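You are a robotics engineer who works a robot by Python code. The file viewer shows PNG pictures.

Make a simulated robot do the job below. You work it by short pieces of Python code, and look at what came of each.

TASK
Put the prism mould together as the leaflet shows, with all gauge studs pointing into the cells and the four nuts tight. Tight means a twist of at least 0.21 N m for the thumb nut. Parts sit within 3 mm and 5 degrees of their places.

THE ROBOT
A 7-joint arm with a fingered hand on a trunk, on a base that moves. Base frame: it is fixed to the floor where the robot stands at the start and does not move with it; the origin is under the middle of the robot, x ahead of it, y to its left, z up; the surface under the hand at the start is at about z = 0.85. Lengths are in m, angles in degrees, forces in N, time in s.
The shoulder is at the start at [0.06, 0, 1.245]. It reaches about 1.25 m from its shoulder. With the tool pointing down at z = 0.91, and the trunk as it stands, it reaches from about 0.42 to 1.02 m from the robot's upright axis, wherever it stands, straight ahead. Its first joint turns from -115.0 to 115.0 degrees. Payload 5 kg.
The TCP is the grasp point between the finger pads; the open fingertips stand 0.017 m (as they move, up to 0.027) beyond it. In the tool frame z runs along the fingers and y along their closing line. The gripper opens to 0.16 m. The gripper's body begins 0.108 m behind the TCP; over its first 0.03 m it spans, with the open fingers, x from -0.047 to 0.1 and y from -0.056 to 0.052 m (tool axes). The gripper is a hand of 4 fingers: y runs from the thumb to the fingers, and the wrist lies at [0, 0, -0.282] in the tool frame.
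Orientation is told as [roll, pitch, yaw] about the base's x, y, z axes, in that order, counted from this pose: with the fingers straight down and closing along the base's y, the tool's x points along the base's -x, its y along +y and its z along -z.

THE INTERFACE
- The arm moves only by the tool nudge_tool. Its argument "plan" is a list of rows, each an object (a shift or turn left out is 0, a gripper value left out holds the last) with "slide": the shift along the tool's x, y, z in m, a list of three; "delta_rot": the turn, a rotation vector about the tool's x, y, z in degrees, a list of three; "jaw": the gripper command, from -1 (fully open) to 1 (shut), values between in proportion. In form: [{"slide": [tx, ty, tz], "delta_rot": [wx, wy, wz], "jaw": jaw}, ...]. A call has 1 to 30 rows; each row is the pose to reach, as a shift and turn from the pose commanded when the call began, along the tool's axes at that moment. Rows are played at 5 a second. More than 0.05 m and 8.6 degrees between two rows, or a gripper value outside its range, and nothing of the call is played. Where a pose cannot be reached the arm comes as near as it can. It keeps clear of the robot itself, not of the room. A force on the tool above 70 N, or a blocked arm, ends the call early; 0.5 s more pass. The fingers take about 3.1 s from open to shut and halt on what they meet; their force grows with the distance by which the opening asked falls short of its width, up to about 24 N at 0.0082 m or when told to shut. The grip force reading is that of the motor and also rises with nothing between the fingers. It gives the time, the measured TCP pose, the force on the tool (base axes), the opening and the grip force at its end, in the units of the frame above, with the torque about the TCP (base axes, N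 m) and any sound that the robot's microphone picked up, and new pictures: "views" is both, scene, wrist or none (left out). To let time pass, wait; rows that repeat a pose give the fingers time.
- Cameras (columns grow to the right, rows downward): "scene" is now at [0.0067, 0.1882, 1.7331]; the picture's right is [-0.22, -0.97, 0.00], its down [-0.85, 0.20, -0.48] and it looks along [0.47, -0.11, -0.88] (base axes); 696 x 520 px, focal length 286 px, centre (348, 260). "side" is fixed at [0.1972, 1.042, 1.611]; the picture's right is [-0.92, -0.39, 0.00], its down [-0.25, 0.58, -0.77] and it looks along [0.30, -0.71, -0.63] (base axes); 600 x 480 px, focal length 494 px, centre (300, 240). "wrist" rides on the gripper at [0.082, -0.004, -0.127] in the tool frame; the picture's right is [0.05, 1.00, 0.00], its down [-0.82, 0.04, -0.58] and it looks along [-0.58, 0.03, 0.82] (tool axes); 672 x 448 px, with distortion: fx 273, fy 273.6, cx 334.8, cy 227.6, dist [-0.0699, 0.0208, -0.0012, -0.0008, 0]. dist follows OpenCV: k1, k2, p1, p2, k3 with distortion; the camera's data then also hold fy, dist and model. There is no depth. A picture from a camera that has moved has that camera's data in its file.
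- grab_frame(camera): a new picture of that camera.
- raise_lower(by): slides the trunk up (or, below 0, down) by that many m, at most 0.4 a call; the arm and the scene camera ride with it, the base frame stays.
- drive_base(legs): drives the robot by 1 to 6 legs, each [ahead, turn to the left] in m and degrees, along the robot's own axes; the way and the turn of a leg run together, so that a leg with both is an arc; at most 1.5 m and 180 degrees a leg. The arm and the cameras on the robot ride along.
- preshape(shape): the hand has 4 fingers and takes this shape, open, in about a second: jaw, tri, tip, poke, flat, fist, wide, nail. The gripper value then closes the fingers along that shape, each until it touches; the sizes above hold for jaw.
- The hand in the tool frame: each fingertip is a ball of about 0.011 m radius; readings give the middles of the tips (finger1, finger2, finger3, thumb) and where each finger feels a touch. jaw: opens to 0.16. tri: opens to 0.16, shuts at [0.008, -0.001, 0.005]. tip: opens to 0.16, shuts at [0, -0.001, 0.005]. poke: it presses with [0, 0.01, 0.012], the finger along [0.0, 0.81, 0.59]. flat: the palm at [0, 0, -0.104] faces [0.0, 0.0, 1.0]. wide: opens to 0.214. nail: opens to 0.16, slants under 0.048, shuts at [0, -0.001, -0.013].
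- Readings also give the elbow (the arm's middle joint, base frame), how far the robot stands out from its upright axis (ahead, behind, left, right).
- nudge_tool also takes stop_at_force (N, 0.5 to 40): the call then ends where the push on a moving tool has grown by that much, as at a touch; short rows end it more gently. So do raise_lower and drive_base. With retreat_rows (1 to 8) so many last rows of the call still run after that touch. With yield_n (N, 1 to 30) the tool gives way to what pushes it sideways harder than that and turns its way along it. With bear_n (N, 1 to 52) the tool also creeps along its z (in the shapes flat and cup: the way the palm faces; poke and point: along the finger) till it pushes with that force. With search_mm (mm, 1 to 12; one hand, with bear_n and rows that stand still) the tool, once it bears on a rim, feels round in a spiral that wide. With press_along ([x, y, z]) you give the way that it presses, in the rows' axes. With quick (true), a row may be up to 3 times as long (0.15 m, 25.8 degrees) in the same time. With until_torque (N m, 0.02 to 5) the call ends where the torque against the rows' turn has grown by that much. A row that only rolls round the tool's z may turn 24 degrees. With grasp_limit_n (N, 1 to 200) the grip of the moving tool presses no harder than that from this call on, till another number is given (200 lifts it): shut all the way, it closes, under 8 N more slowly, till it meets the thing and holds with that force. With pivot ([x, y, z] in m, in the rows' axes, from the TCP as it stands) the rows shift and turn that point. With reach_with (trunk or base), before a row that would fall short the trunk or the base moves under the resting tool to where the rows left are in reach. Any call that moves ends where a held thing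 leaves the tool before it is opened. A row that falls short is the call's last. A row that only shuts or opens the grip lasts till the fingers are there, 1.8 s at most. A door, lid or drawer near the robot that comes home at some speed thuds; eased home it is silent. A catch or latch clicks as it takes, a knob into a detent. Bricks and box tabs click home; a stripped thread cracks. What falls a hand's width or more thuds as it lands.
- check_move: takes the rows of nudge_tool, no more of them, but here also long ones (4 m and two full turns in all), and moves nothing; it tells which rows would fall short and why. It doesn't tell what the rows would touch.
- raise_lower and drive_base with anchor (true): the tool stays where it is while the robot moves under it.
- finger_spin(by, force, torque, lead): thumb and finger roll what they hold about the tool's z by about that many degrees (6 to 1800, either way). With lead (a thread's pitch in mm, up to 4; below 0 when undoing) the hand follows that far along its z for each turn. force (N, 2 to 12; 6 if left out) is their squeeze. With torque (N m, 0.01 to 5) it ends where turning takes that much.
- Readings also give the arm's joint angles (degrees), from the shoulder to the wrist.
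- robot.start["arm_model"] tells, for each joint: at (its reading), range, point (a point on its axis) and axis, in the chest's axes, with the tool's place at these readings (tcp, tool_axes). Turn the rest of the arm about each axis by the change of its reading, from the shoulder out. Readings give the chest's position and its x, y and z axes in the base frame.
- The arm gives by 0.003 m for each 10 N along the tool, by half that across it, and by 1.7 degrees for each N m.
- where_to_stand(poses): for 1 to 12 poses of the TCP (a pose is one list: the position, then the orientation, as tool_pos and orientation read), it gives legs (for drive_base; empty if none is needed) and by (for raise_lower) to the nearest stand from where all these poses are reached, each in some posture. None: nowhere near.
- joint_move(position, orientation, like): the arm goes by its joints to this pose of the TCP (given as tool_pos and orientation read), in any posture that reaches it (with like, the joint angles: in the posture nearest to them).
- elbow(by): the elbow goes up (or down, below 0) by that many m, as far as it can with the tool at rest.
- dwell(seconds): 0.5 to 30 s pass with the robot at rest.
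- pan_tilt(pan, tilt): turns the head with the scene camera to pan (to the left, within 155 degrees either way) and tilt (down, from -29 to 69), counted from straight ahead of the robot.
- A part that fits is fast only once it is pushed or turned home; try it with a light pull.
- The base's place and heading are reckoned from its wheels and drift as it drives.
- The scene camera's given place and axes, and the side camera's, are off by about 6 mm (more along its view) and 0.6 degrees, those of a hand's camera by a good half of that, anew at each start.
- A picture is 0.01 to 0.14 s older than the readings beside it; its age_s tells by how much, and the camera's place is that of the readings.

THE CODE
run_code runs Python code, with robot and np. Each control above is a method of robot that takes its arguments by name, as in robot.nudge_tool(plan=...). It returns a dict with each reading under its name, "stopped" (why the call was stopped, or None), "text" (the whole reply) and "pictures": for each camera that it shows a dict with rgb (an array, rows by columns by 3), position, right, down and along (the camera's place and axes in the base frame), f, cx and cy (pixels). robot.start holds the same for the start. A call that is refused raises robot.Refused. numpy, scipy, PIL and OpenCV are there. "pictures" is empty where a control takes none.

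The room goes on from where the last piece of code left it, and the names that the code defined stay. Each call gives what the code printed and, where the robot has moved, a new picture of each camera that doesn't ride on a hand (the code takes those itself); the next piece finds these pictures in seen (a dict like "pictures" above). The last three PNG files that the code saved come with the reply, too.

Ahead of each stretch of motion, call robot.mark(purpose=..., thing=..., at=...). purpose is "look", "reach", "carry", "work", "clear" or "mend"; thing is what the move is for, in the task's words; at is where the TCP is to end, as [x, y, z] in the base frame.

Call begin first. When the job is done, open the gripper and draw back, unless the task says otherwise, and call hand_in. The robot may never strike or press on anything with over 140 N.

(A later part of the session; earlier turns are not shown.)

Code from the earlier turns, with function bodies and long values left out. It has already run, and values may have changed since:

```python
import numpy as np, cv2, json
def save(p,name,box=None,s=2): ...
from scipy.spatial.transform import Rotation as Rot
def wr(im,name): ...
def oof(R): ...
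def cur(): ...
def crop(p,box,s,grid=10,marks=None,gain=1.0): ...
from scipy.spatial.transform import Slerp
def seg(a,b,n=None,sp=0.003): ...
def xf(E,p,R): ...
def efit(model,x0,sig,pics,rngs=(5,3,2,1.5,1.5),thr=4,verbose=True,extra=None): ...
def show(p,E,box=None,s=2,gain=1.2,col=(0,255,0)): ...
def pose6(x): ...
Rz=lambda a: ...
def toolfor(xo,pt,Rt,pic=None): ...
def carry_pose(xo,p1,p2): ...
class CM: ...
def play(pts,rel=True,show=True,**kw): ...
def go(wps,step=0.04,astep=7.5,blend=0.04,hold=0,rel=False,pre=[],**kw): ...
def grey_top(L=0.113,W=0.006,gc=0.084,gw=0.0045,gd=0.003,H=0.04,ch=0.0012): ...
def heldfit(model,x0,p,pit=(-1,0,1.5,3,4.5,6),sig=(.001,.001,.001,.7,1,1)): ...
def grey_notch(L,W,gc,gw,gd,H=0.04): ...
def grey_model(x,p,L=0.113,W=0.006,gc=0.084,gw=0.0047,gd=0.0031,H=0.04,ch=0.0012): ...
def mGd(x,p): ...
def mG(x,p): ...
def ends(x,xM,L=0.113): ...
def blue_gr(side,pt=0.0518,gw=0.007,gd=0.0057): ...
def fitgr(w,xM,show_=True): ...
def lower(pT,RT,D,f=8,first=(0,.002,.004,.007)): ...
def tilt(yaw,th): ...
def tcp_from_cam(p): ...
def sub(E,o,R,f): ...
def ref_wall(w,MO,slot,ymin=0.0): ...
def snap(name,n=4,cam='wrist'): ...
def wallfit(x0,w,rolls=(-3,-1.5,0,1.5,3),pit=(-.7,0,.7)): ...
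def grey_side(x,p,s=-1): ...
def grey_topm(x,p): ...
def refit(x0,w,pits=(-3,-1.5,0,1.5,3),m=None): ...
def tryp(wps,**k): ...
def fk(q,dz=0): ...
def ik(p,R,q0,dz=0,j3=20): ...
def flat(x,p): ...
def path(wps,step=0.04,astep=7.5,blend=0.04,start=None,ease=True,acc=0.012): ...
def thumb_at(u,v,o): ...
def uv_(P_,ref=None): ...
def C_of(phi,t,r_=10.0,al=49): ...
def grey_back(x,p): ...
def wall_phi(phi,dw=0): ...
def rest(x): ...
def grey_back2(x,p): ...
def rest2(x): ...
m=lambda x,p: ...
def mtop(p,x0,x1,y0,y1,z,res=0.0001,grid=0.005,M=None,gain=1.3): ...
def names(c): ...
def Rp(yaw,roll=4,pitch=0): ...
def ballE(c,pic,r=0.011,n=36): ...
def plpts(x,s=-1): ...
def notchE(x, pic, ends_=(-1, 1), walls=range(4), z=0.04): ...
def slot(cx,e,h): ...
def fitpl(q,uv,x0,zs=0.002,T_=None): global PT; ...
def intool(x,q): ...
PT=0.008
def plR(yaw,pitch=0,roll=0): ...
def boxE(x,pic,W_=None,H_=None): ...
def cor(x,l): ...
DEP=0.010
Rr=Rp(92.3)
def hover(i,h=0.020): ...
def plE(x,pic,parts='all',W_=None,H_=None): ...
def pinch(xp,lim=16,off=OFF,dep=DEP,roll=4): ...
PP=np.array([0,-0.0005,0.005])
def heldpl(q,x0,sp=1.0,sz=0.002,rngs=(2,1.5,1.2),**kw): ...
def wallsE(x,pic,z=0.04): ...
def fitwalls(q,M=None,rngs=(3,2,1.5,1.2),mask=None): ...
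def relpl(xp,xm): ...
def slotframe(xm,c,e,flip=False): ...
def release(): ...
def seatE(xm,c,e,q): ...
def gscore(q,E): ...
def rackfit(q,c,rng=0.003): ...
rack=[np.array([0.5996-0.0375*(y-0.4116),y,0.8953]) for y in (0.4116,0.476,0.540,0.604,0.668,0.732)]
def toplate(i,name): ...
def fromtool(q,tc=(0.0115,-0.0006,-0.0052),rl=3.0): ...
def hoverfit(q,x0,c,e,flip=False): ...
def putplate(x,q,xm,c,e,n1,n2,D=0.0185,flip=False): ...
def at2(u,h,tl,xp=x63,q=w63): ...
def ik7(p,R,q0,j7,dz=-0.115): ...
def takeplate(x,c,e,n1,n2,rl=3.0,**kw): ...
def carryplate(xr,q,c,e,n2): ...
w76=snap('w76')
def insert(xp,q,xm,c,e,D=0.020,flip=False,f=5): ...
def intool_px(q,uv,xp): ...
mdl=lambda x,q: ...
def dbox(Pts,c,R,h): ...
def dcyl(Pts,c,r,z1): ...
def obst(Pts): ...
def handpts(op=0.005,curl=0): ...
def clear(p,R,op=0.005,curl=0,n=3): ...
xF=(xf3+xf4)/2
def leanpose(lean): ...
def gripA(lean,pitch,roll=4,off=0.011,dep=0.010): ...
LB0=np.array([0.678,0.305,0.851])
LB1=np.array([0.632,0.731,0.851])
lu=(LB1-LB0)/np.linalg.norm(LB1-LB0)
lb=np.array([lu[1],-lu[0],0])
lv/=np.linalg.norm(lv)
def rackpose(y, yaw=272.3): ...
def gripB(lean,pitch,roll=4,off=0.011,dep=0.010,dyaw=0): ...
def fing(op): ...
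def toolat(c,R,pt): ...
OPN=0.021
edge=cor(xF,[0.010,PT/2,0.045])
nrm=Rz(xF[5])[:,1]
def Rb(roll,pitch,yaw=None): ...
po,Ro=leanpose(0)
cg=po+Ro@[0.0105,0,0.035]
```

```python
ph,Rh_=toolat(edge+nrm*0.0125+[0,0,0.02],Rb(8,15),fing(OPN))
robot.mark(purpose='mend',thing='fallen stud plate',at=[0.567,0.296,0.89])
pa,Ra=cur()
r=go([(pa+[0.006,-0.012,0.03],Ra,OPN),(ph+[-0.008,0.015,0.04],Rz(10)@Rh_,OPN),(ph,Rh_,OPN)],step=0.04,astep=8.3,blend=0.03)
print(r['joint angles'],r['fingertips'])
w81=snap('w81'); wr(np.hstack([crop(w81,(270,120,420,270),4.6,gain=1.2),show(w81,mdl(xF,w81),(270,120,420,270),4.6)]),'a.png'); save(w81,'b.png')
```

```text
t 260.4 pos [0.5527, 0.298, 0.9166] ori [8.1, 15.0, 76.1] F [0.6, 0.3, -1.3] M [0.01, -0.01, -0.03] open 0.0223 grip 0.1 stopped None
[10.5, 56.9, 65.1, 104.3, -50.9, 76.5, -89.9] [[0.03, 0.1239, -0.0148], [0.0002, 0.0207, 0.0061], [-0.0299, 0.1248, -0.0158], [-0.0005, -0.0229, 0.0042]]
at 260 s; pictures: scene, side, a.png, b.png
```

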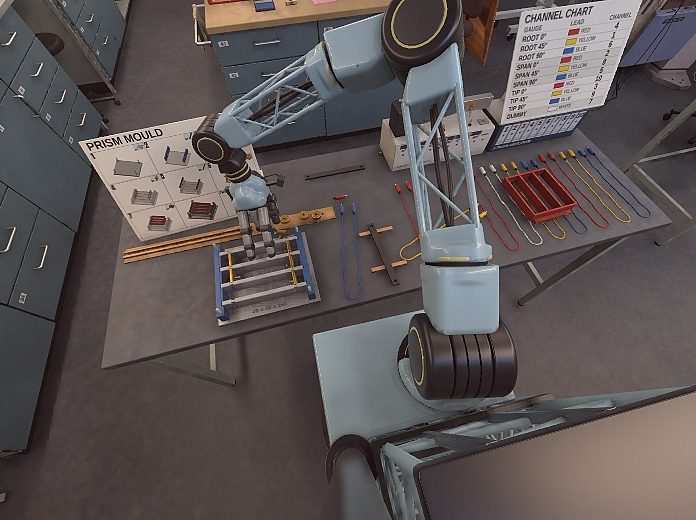

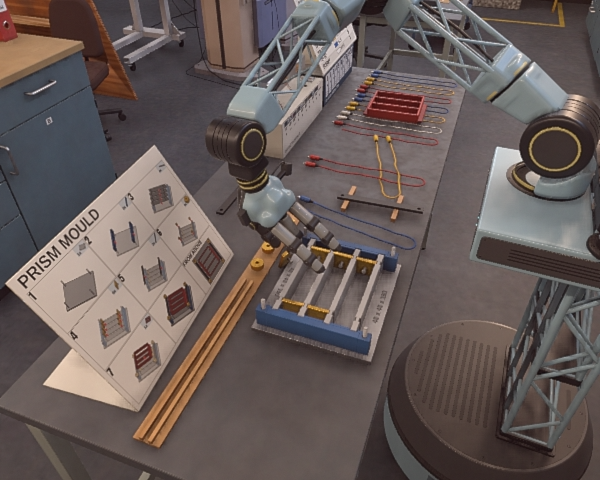

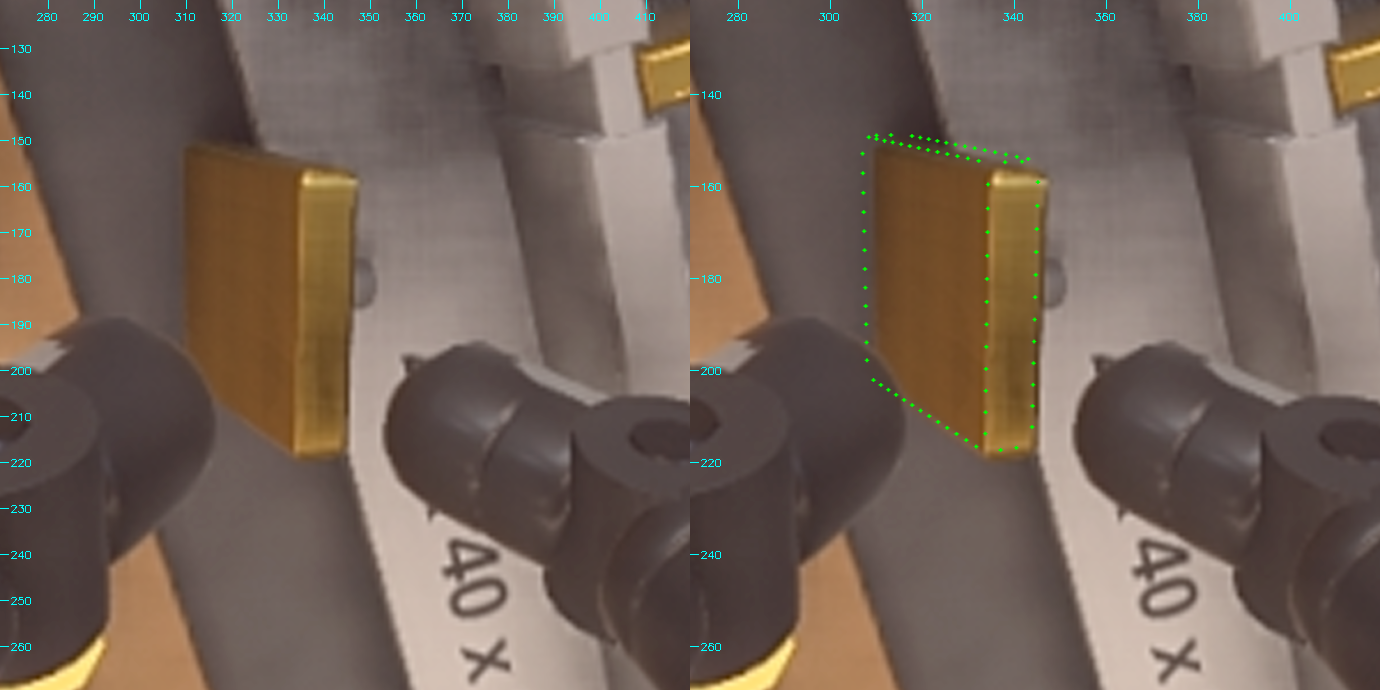

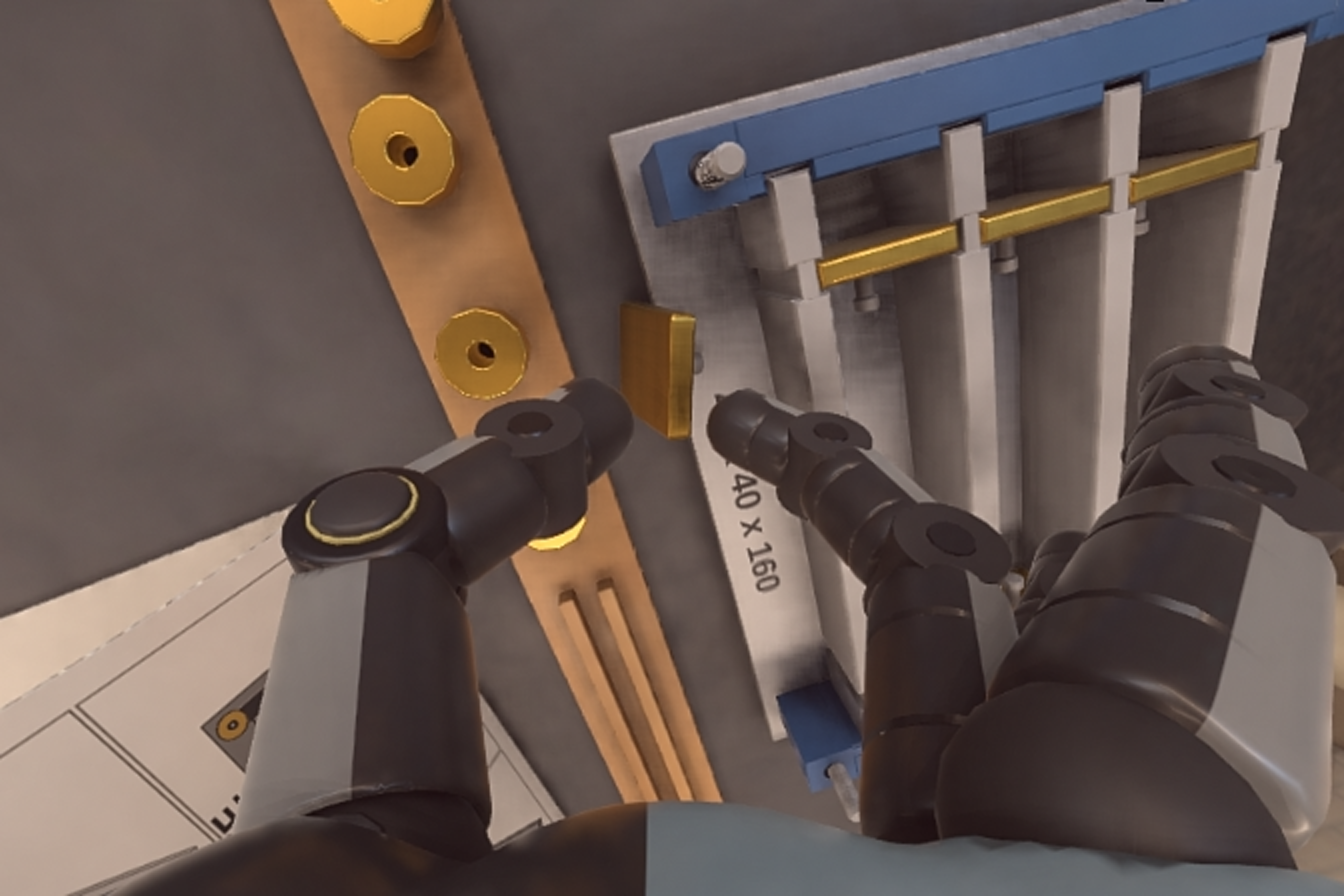

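```python
xF=efit(mdl,xF+[-0.001,0.0012,0,0,0,0],[.002,.002,.0007,2,.2,2],[dict(w81,mask=cv2.dilate((w81['rgb'][...,0].astype(int)-w81['rgb'][...,2]>45).astype(np.uint8),np.ones((7,7)))==0)],rngs=(3,2,1.5,1.2))
edge=cor(xF,[0.010,PT/2,0.045]); nrm=Rz(xF[5])[:,1]
po,Ro=leanpose(0); cg=po+Ro@[0.0105,0,0.035]; print(edge,cg)
front=po+Ro@[0.0105,PT/2,0.038]
k0=toolat(edge+nrm*0.012+[0,0,0.012],Rb(8,15),fing(OPN))
k1=toolat(edge+nrm*0.0118+[0,0,0.001],Rb(8,15),fing(OPN))
k3=toolat(front+nrm*0.0125,Rb(13,23),fing(OPN))
sl_=Slerp([0,1],Rot.from_matrix([k1[1],k3[1]]))
mid=[(k1[0]*(1-s)+k3[0]*s,sl_(s).as_matrix()) for s in (0.2,0.4,0.6,0.8,1)]
for k in [k0,k1]+mid: print(k[0].round(4),clear(*k,OPN,n=2))
robot.mark(purpose='mend',thing='fallen stud plate',at=k3[0].tolist())
r=play([k0,((k0[0]+k1[0]*3)/4,k1[1]),k1]+mid,stop_at_force=4)
w82=snap('w82'); xU=np.r_[po,0,0,xF[5]]
wr(np.hstack([crop(w82,(270,120,420,270),4.6,gain=1.2),show(w82,mdl(xU,w82),(270,120,420,270),4.6)]),'a.png')
```

```text
fit [  0.5588   0.286    0.8511 -16.7964   0.2227  75.942 ] 
 sd [0.0001 0.0002 0.0006 0.2301 0.1888 0.381 ] n 64 med 0.23 inl 0.69
[0.545  0.2999 0.893 ] [0.5615 0.2961 0.885 ]
[0.5534 0.2987 0.9081] [(11.3, 'grey', 2), (24.7, 'nut', 15)]
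[0.5536 0.2986 0.8971] [(4.4, 'grey', 30), (17.4, 'nut', 15)]
[0.556  0.298  0.8955] [(3.7, 'grey', 30), (14.5, 'nut', 15)]
[0.5584 0.2974 0.8939] [(3.1, 'grey', 30), (11.6, 'nut', 15)]
[0.5608 0.2968 0.8924] [(2.4, 'grey', 30), (8.7, 'nut', 15)]
[0.5633 0.2962 0.8908] [(2.6, 'grey', 30), (5.9, 'nut', 15)]
[0.5657 0.2956 0.8892] [(3.1, 'nut', 15), (3.7, 'grey', 30)]
t 262.8 pos [0.564, 0.2956, 0.8899] ori [12.6, 22.8, 75.8] F [0.3, 0.3, -0.3] M [0.02, 0.01, 0.04] open 0.0223 grip 0.0 stopped None
at 263 s; pictures: scene, side, a.png
```

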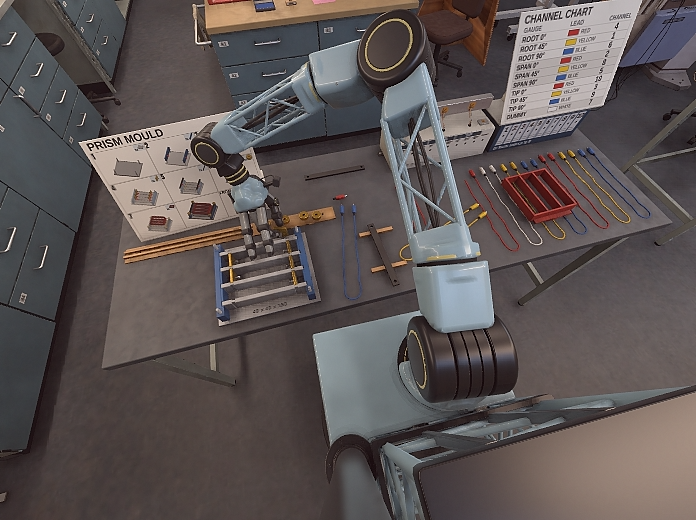

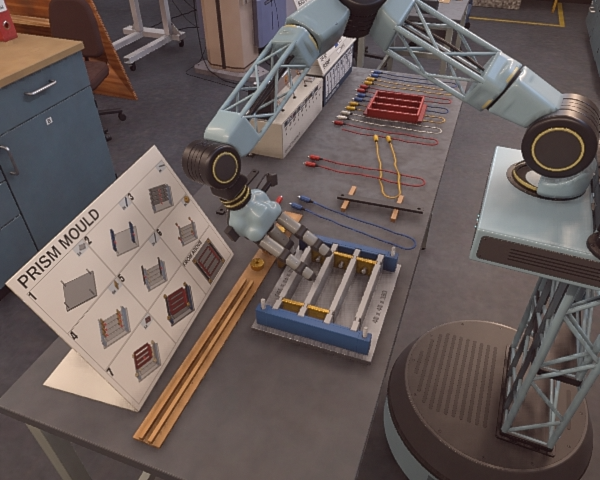

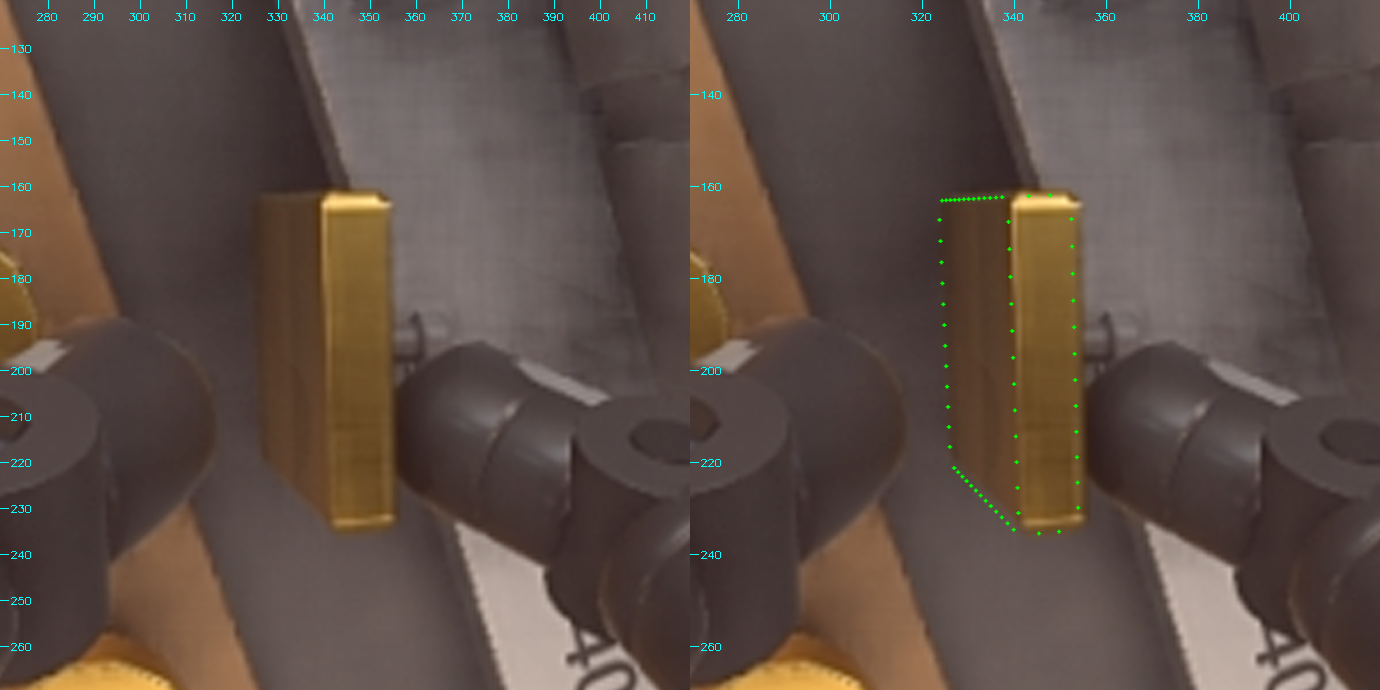

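```python
xU=efit(mdl,xU+[-0.001,0,0,0,0,0],[.002,.002,.0007,1,.2,2],[dict(w82,mask=cv2.dilate((w82['rgb'][...,0].astype(int)-w82['rgb'][...,2]>35).astype(np.uint8),np.ones((7,7)))==0)],rngs=(2,1.5,1.2))
pa,Ra=cur(); po,Ro=pose6(xU); print('pinch centre in plate',Ro.T@(pa+Ra@PP-po))
pg=pa+nrm*0.0012+[0,0,-0.0005]
r=play([(pg,Ra),(pg,Ra,0.0)],grasp_limit_n=16); print(r['fingertips'],r.get('touch'))
if r.get('touch') and 0.002<r['opening']<0.01:
    robot.mark(purpose='mend',thing='fallen stud plate',at=[0.592,0.594,0.893])
    pa,Ra=cur(); r=play([(pa+[0,0,h],Ra) for h in (0.004,0.013,0.025,0.036,0.042)]); print(r['fingertips'],r.get('touch'))
w83=snap('w83'); wr(crop(w83,(270,120,420,270),7,gain=1.2),'a.png')
```

```text
fit [ 0.5582  0.2854  0.8496  0.1023  0.0446 76.1841] 
 sd [0.0004 0.0002 0.0005 0.5338 0.1895 0.3823] n 47 med 0.22 inl 0.85
pinch centre in plate [ 0.0081 -0.0043  0.0355]
t 264.8 pos [0.5638, 0.2964, 0.8881] ori [12.5, 22.8, 75.8] F [-0.2, -0.5, 0.0] M [0.02, 0.01, 0.0] open 0.0048 grip 15.8 stopped None
[[0.0295, 0.1136, -0.0054], [0.0, 0.0127, 0.0055], [-0.0303, 0.1138, -0.0059], [0.0001, -0.0118, 0.0042]] [None, [0.0002, 0.0069, 0.0051], None, [0.0, -0.0017, 0.005]]
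t 266.3 pos [0.5633, 0.2954, 0.9308] ori [12.5, 22.8, 75.9] F [0.3, 0.3, -0.4] M [0.04, -0.02, -0.01] open 0.0048 grip 16.1 stopped None
[[0.0298, 0.0977, 0.0037], [0.0, 0.0127, 0.0055], [-0.0298, 0.0948, 0.0037], [0.0001, -0.0118, 0.0042]] [None, [0.0001, 0.0063, 0.005], None, [0.0, -0.0016, 0.0046]]
at 266 s; pictures: scene, side, a.png
```

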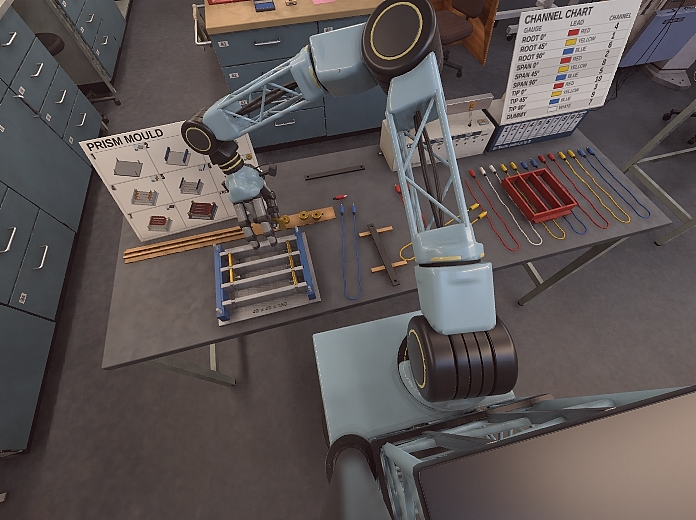

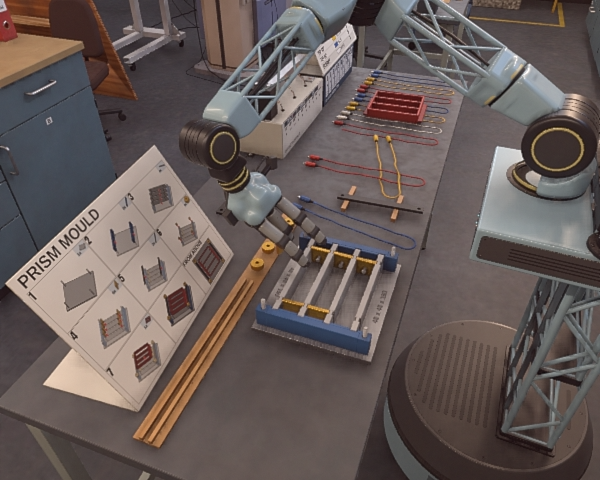

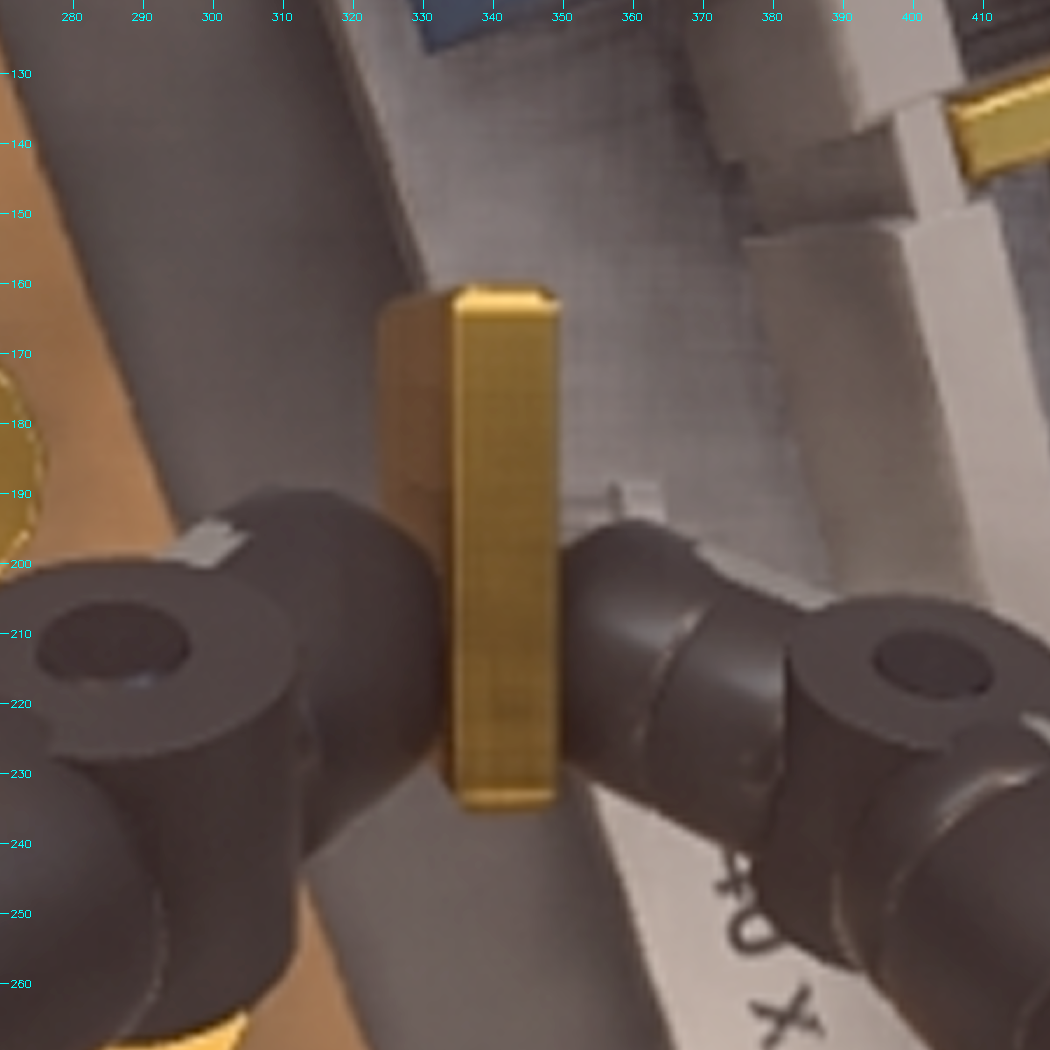

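```python
def shortE(x,q):
    po,Ro=pose6(x); a=0.02; t=PT/2; H=0.045; E=[]
    for sy in (-1,1): E.append(seg([-a+.002,sy*(t-.0004),H-.0004],[a-.002,sy*(t-.0004),H-.0004],sp=.003))
    for s in (-1,1): E.append(seg([s*(a-.0002),-t+.001,H-.0008],[s*(a-.0002),t-.001,H-.0008],n=5))
    E.append(seg([-a+.002,-t,.0007],[-.002,-t,.0007],sp=.003)); E.append(seg([-a+.0003,-t,.003],[-a+.0003,-t,H-.003],sp=.006))
    return xf(np.vstack(E),po,Ro)
x0=carry_pose(xU,w82,w83); po,Ro=pose6(x0); c0=po+Ro@[0.008,0,0.035]
def var(dr,dy,dz):
    R2=Rz(dz)@Ro@Rot.from_euler('x',dr,degrees=True).as_matrix(); return np.r_[c0+Ro[:,1]*dy-R2@[0.008,0,0.035],Rot.from_matrix(R2).as_euler('xyz',degrees=True)]
x83=max((var(dr,dy,dz) for dr in np.arange(-2,9,1.) for dy in np.arange(-.004,0,.0003) for dz in (-3,-2,-1,0,1,2)),key=lambda x:gscore(w83,shortE(x,w83)))
x83=efit(shortE,x83,[.002,.002,.001,3,1,2],[w83],rngs=(2,1.5,1.2))
po,Ro=pose6(x83); print('pinch in plate',Ro.T@(w83['tcp']+w83['Rt']@[0,0.002,0.005]-po))
wr(show(w83,shortE(x83,w83),(300,140,390,250),9),'a.png')
def racktilt(y,ang,h=0):
    # turned by ang about the plate's normal; the corner that stays down is at rack y
    R=Rz(92.2)@Rot.from_euler('y',-ang,degrees=True).as_matrix(); c=np.array([0.5988-0.0385*(y-0.4116),y,0.8553+h]); return c-R@[-0.02,0,0],R
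for ang in (65,70,75):
    pT,RT=toolfor(x83,*racktilt(0.625,ang),w83); print(ang,pT.round(4),oof(RT).round(1),clear(pT,RT,0.005,1),clear(pT,RT,0.02,0))
```

```text
fit [ 0.5569  0.2877  0.8907  2.8766 -0.0959 74.1691] 
 sd [0.0002 0.0003 0.0006 0.2487 0.4417 0.4367] n 39 med 0.15 inl 0.85
pinch in plate [0.0079 0.0013 0.0369]
65 [0.593  0.6004 0.8997] [  8.7 -42.2  92.9] [(18.6, 'leaf', 24), (20.4, 'rail', 15), (26.2, 'table', 45)] [(14.4, 'leaf', 24), (21.2, 'rail', 15), (32.3, 'table', 15)]
70 [0.5932 0.5966 0.8973] [  8.6 -47.2  92.9] [(16.4, 'leaf', 24), (18.4, 'rail', 15), (21.3, 'table', 45)] [(12.3, 'leaf', 24), (19.5, 'rail', 15), (27.4, 'blue', 56)]
75 [0.5933 0.593  0.8947] [  8.5 -52.2  93. ] [(13.8, 'leaf', 24), (16.2, 'rail', 15), (16.2, 'table', 45)] [(9.8, 'leaf', 24), (17.1, 'blue', 56), (17.5, 'rail', 15)]
at 266 s; pictures: a.png
```

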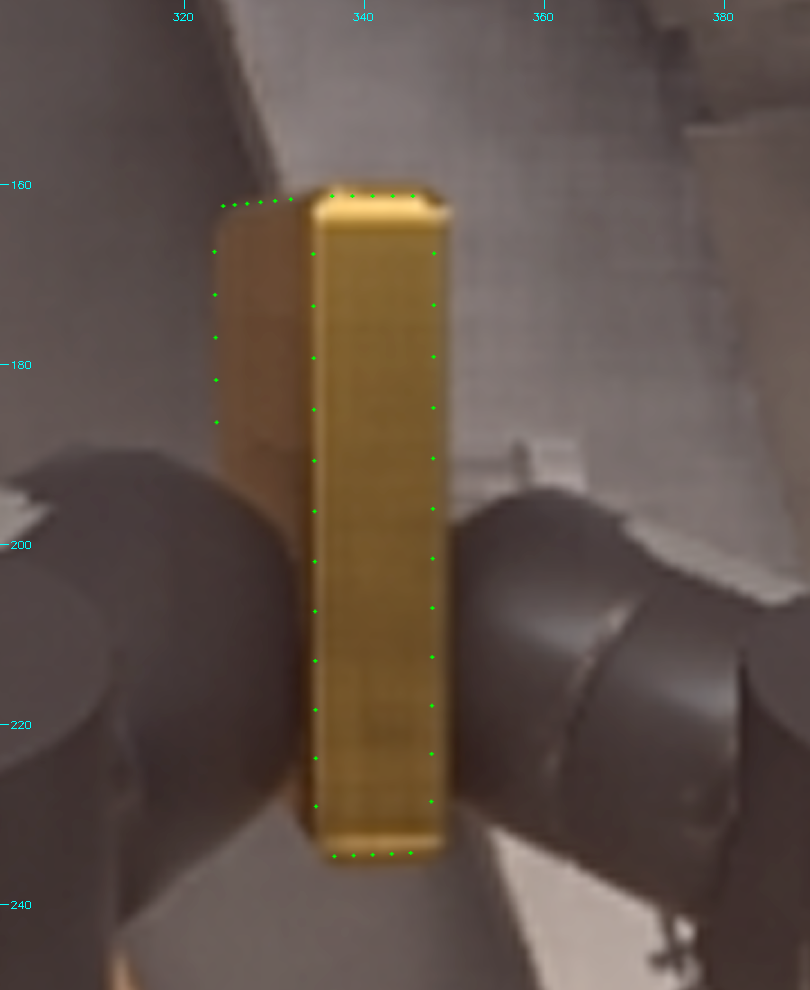

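```python
pT,RT=toolfor(x83,*racktilt(0.625,72,0.014),w83); pa,Ra=cur()
sl_=Slerp([0,1],Rot.from_matrix([Ra,RT]))
wps=[(pa+[0.012,0.03,0.04],sl_(0.1).as_matrix()),(pT+[-0.003,-0.04,0.06],sl_(0.85).as_matrix()),(pT,RT)]
pts=path(wps,0.035,7,0.03,start=(CM.p,CM.R)); print([clear(p_[0],p_[1],0.005,1,1)[0] for p_ in pts])
robot.mark(purpose='mend',thing='fallen stud plate',at=(pT-[0,0,0.014]).tolist())
if min(clear(p_[0],p_[1],0.005,1,1)[0][0] for p_ in pts)>8:
    r=go(wps,step=0.035,astep=7,blend=0.03); print(r['joint angles'],r['fingertips'],r.get('touch'))
    w84=snap('w84'); x84=carry_pose(x83,w83,w84); save(w84,'b.png'); wr(show(w84,mdl(x84,w84),(280,100,400,280),6),'a.png')
```

```text
[(30.1, 'grey', 30), (48.0, 'grey', 30), (62.4, 'grey', 30), (69.6, 'grey', 30), (67.0, 'stud', 30), (59.9, 'stud', 30), (59.3, 'stud', 0), (52.9, 'stud', 45), (41.3, 'stud', 45), (40.5, 'stud', 45), (43.5, 'stud', 47), (42.5, 'stud', 49), (36.0, 'stud', 53), (27.9, 'leaf', 24), (22.4, 'leaf', 24)]
t 269.7 pos [0.594, 0.5957, 0.9092] ori [8.7, -49.2, 93.2] F [0.5, 0.3, -0.7] M [0.01, -0.01, 0.02] open 0.0048 grip 15.6 stopped None
[11.8, 84.9, 80.4, 96.5, -58.3, 35.2, -119.4] [[0.0298, 0.0977, 0.0037], [0.0, 0.0127, 0.0055], [-0.0298, 0.0948, 0.0037], [0.0001, -0.0118, 0.0042]] [None, [0.0005, 0.0063, 0.0045], None, [-0.0002, -0.0017, 0.0056]]
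at 270 s; pictures: scene, side, b.png, a.png
```

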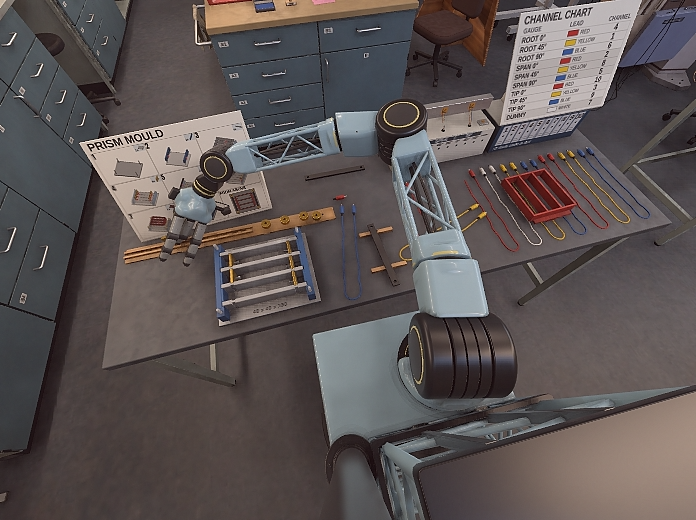

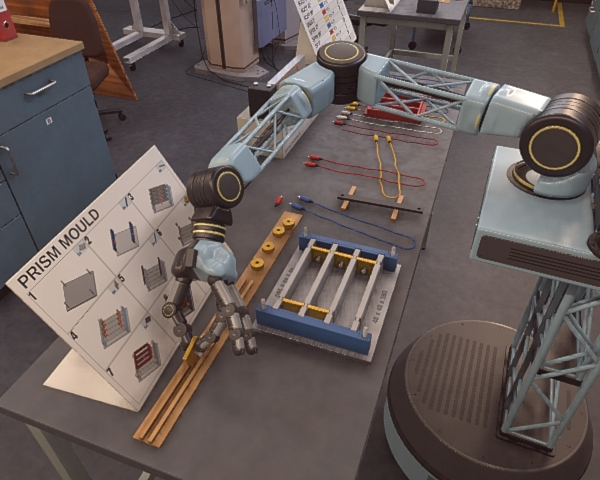

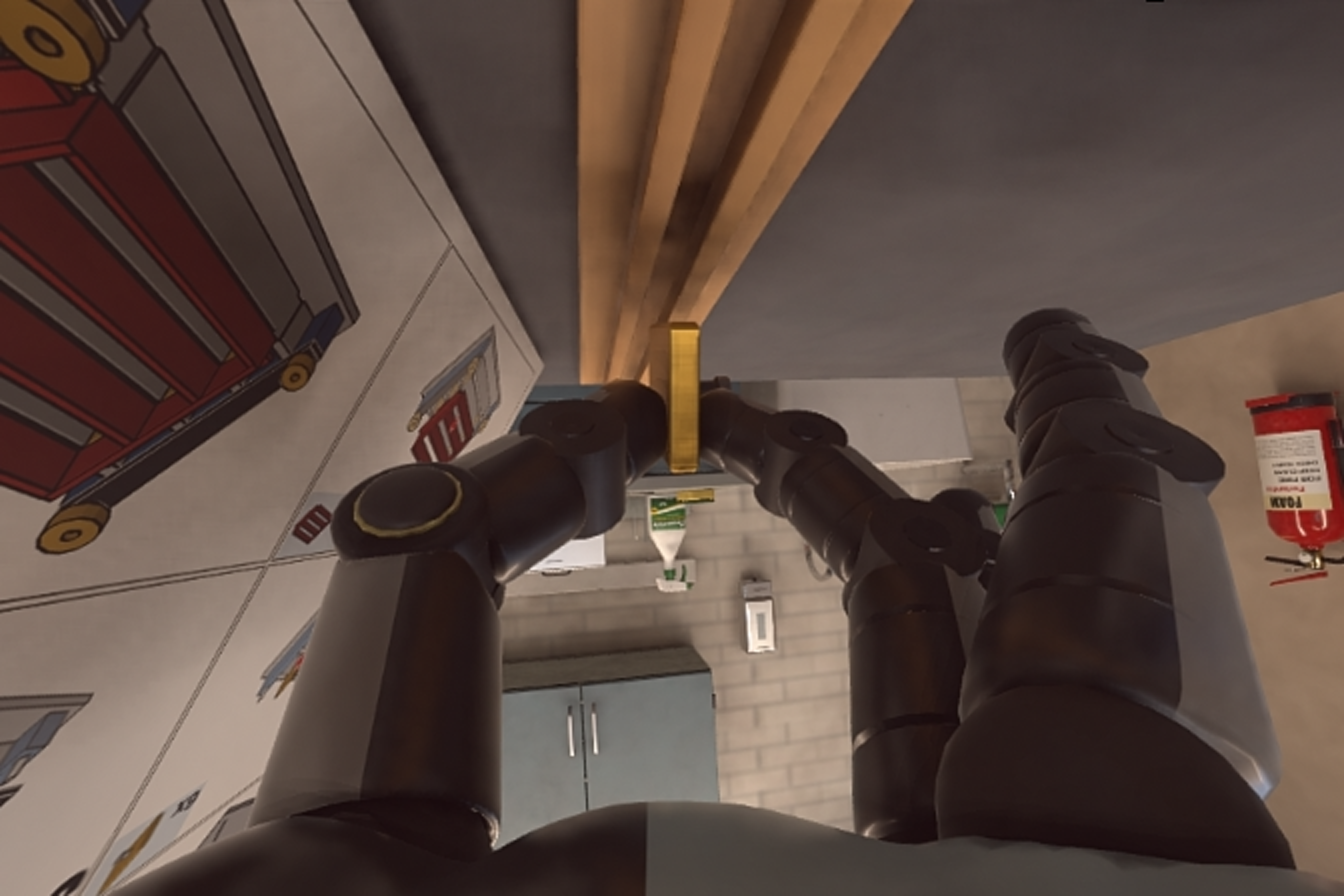

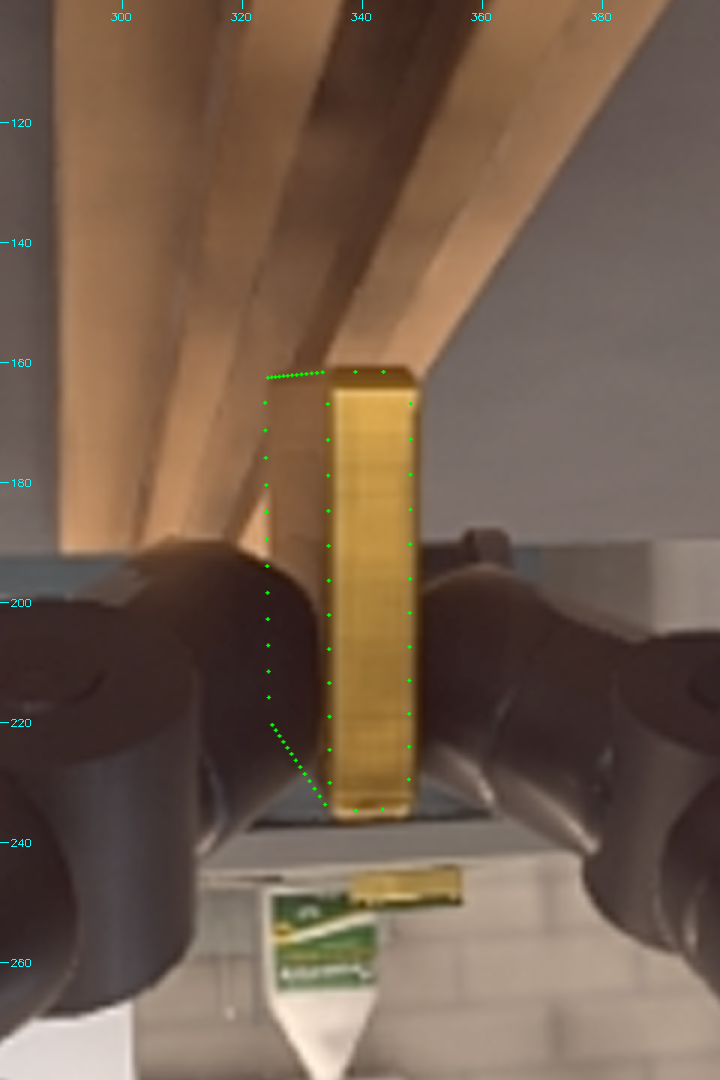

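```python
def railE(x,q,y0=0.50,y1=0.60):
    E=[]
    for s in (-1,1):
        for d in (x[3]/2,x[3]/2+x[4]): E.append(seg([s*d,y0-0.6,0],[s*d,y1-0.6,0],sp=.004))
    return xf(np.vstack(E),np.array([x[0],0.6,x[1]]),Rz(x[2]))
for q,y0,y1 in ((w76,0.51,0.70),(w84,0.50,0.60)):
    best=max((np.r_[0.5915+dx,0.8635+dz,2.25,0.0108,0.0058] for dx in np.arange(-.003,.0031,.0003) for dz in np.arange(-.003,.0031,.001)),key=lambda x:gscore(q,railE(x,q,y0,y1)))
    xr_=efit(lambda x,q:railE(x,q,y0,y1),best,[.002,.0015,.2,.0004,.0004],[q],rngs=(2,1.5))
wr(show(w84,railE(xr_,w84),(280,0,470,200),5),'a.png')
x84=efit(shortE,x84,[.001,.001,.0005,1,1,2],[w84],rngs=(1.5,1.2))
print('low corner',cor(x84,[-0.02,0,0]),'other bottom corner',cor(x84,[-0.02,0,0.045]),'groove x there',xr_[0]-np.tan(np.radians(xr_[2]))*(cor(x84,[-0.02,0,0])[1]-0.6))
```

```text
fit [0.593  0.8656 2.2427 0.0108 0.0061] 
 sd [0.0003 0.0014 0.0445 0.0001 0.0001] n 188 med 0.19 inl 0.98
fit [0.5924 0.8662 2.1737 0.0105 0.0062] 
 sd [0.0005 0.0012 0.058  0.0002 0.0001] n 80 med 0.12 inl 0.99
fit [  0.5895   0.6306   0.8874   0.429  -72.3023  91.8111] 
 sd [0.0003 0.0007 0.0003 0.6862 0.3774 0.7669] n 40 med 0.14 inl 0.92
low corner [0.5897 0.6246 0.8684] other bottom corner [0.5913 0.5817 0.882 ] groove x there 0.5915069641988836
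at 270 s; pictures: a.png
```

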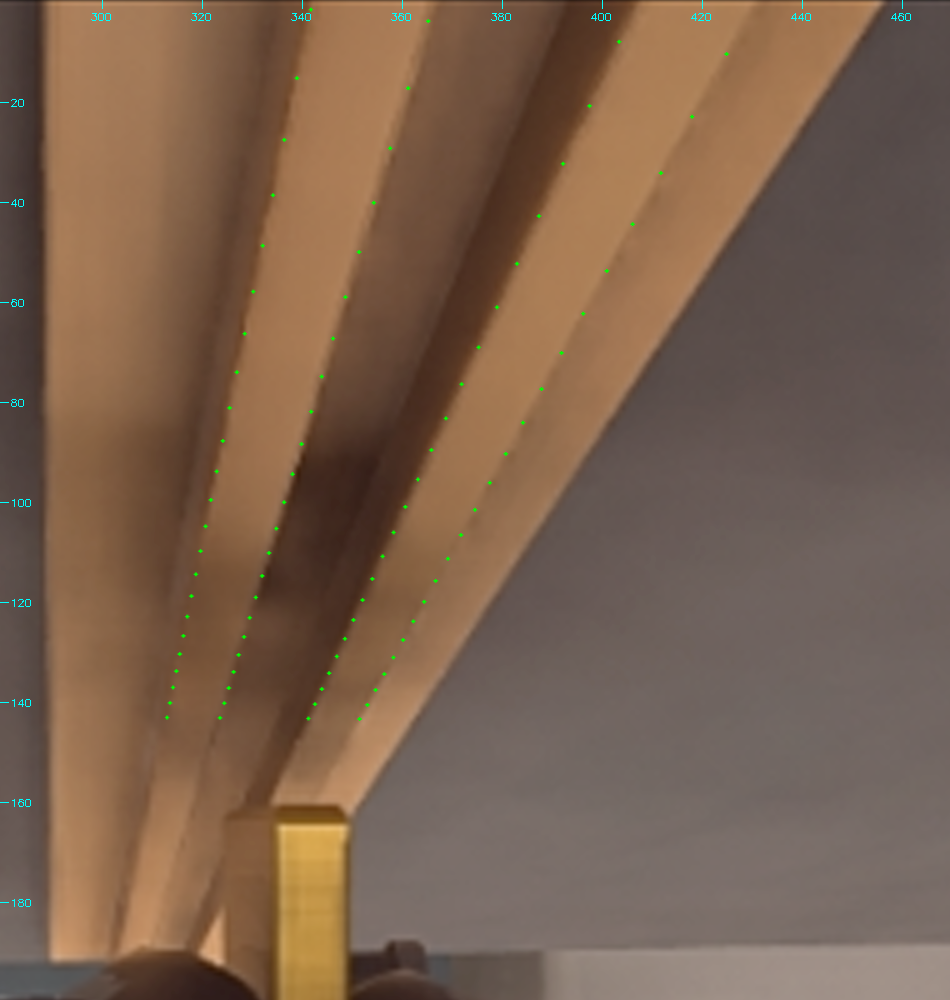

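```python
pa,Ra=cur(); pT=pa+[0.0019,0,0]
r=play([(pT-[0,0,d],Ra) for d in (0.0005,0.002,0.005,0.008,0.011,0.013,0.0145)],stop_at_force=3)
print('sank',pa-cur()[0])
w85=snap('w85'); wr(crop(w85,(270,100,400,260),6,gain=1.3),'a.png')
```

```text
t 271.4 pos [0.5953, 0.5961, 0.8966] ori [8.7, -49.2, 93.2] F [-1.1, 0.2, -0.6] M [0.02, -0.01, -0.01] open 0.0048 grip 15.8 stopped None
sank [-0.0026 -0.0009  0.0128]
at 271 s; pictures: scene, side, a.png
```

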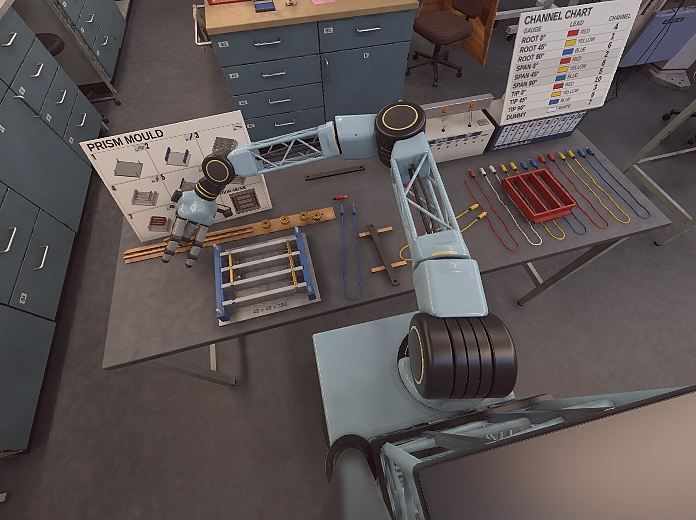

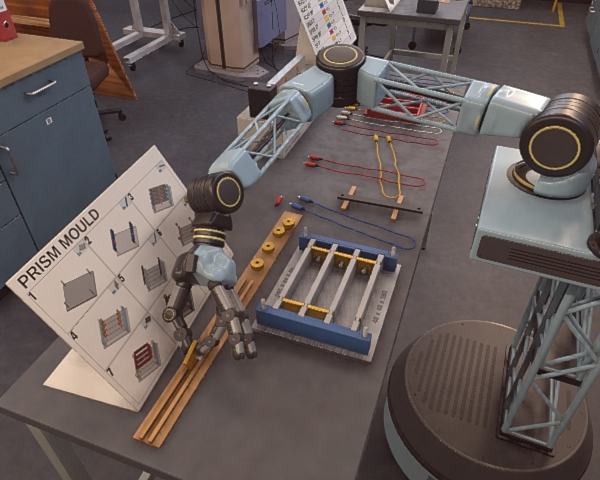

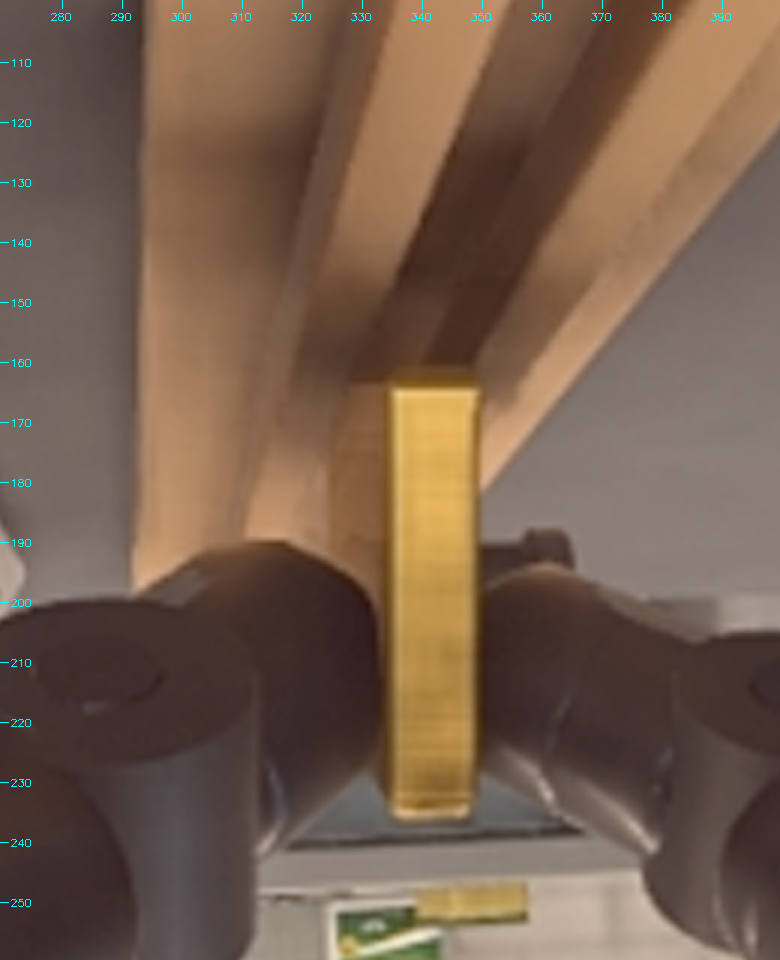

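```python
pa,Ra=cur()
rack.append(np.array([0.5925,0.603,0.8953])); h=hover(6,0.012)
robot.mark(purpose='mend',thing='fallen stud plate',at=hover(6,-DEP).tolist())
pre=[(pa,Ra,0.018)]
r=play(pre)
r=go([(h,Rr,0.026)],step=0.04,astep=8.3)
w86=snap('w86'); x7=rackfit(w86,rack[6],rng=0.005); wr(show(w86,plE(x7,w86,parts='rack'),(280,100,400,250),6),'a.png'); print(r['joint angles'])
```

```text
t 272.9 pos [0.5951, 0.5963, 0.8962] ori [8.7, -49.2, 93.2] F [0.0, -0.3, -0.2] M [-0.03, 0.01, 0.0] open 0.0191 grip 0.0 stopped None
t 275.2 pos [0.5918, 0.6148, 0.9121] ori [4.1, -0.1, 92.3] F [0.0, 0.0, 0.3] M [-0.04, 0.0, -0.02] open 0.0255 grip 0.2 stopped None
fit [ 0.5935  0.6059  0.855   0.6194  0.0588 92.5879] 
 sd [0.0003 0.0003 0.0004 0.4836 0.1939 0.2753] n 53 med 0.26 inl 0.83
[-17.6, 68.0, 63.7, 71.9, -55.6, 74.9, -103.5]
at 275 s; pictures: scene, side, a.png
```

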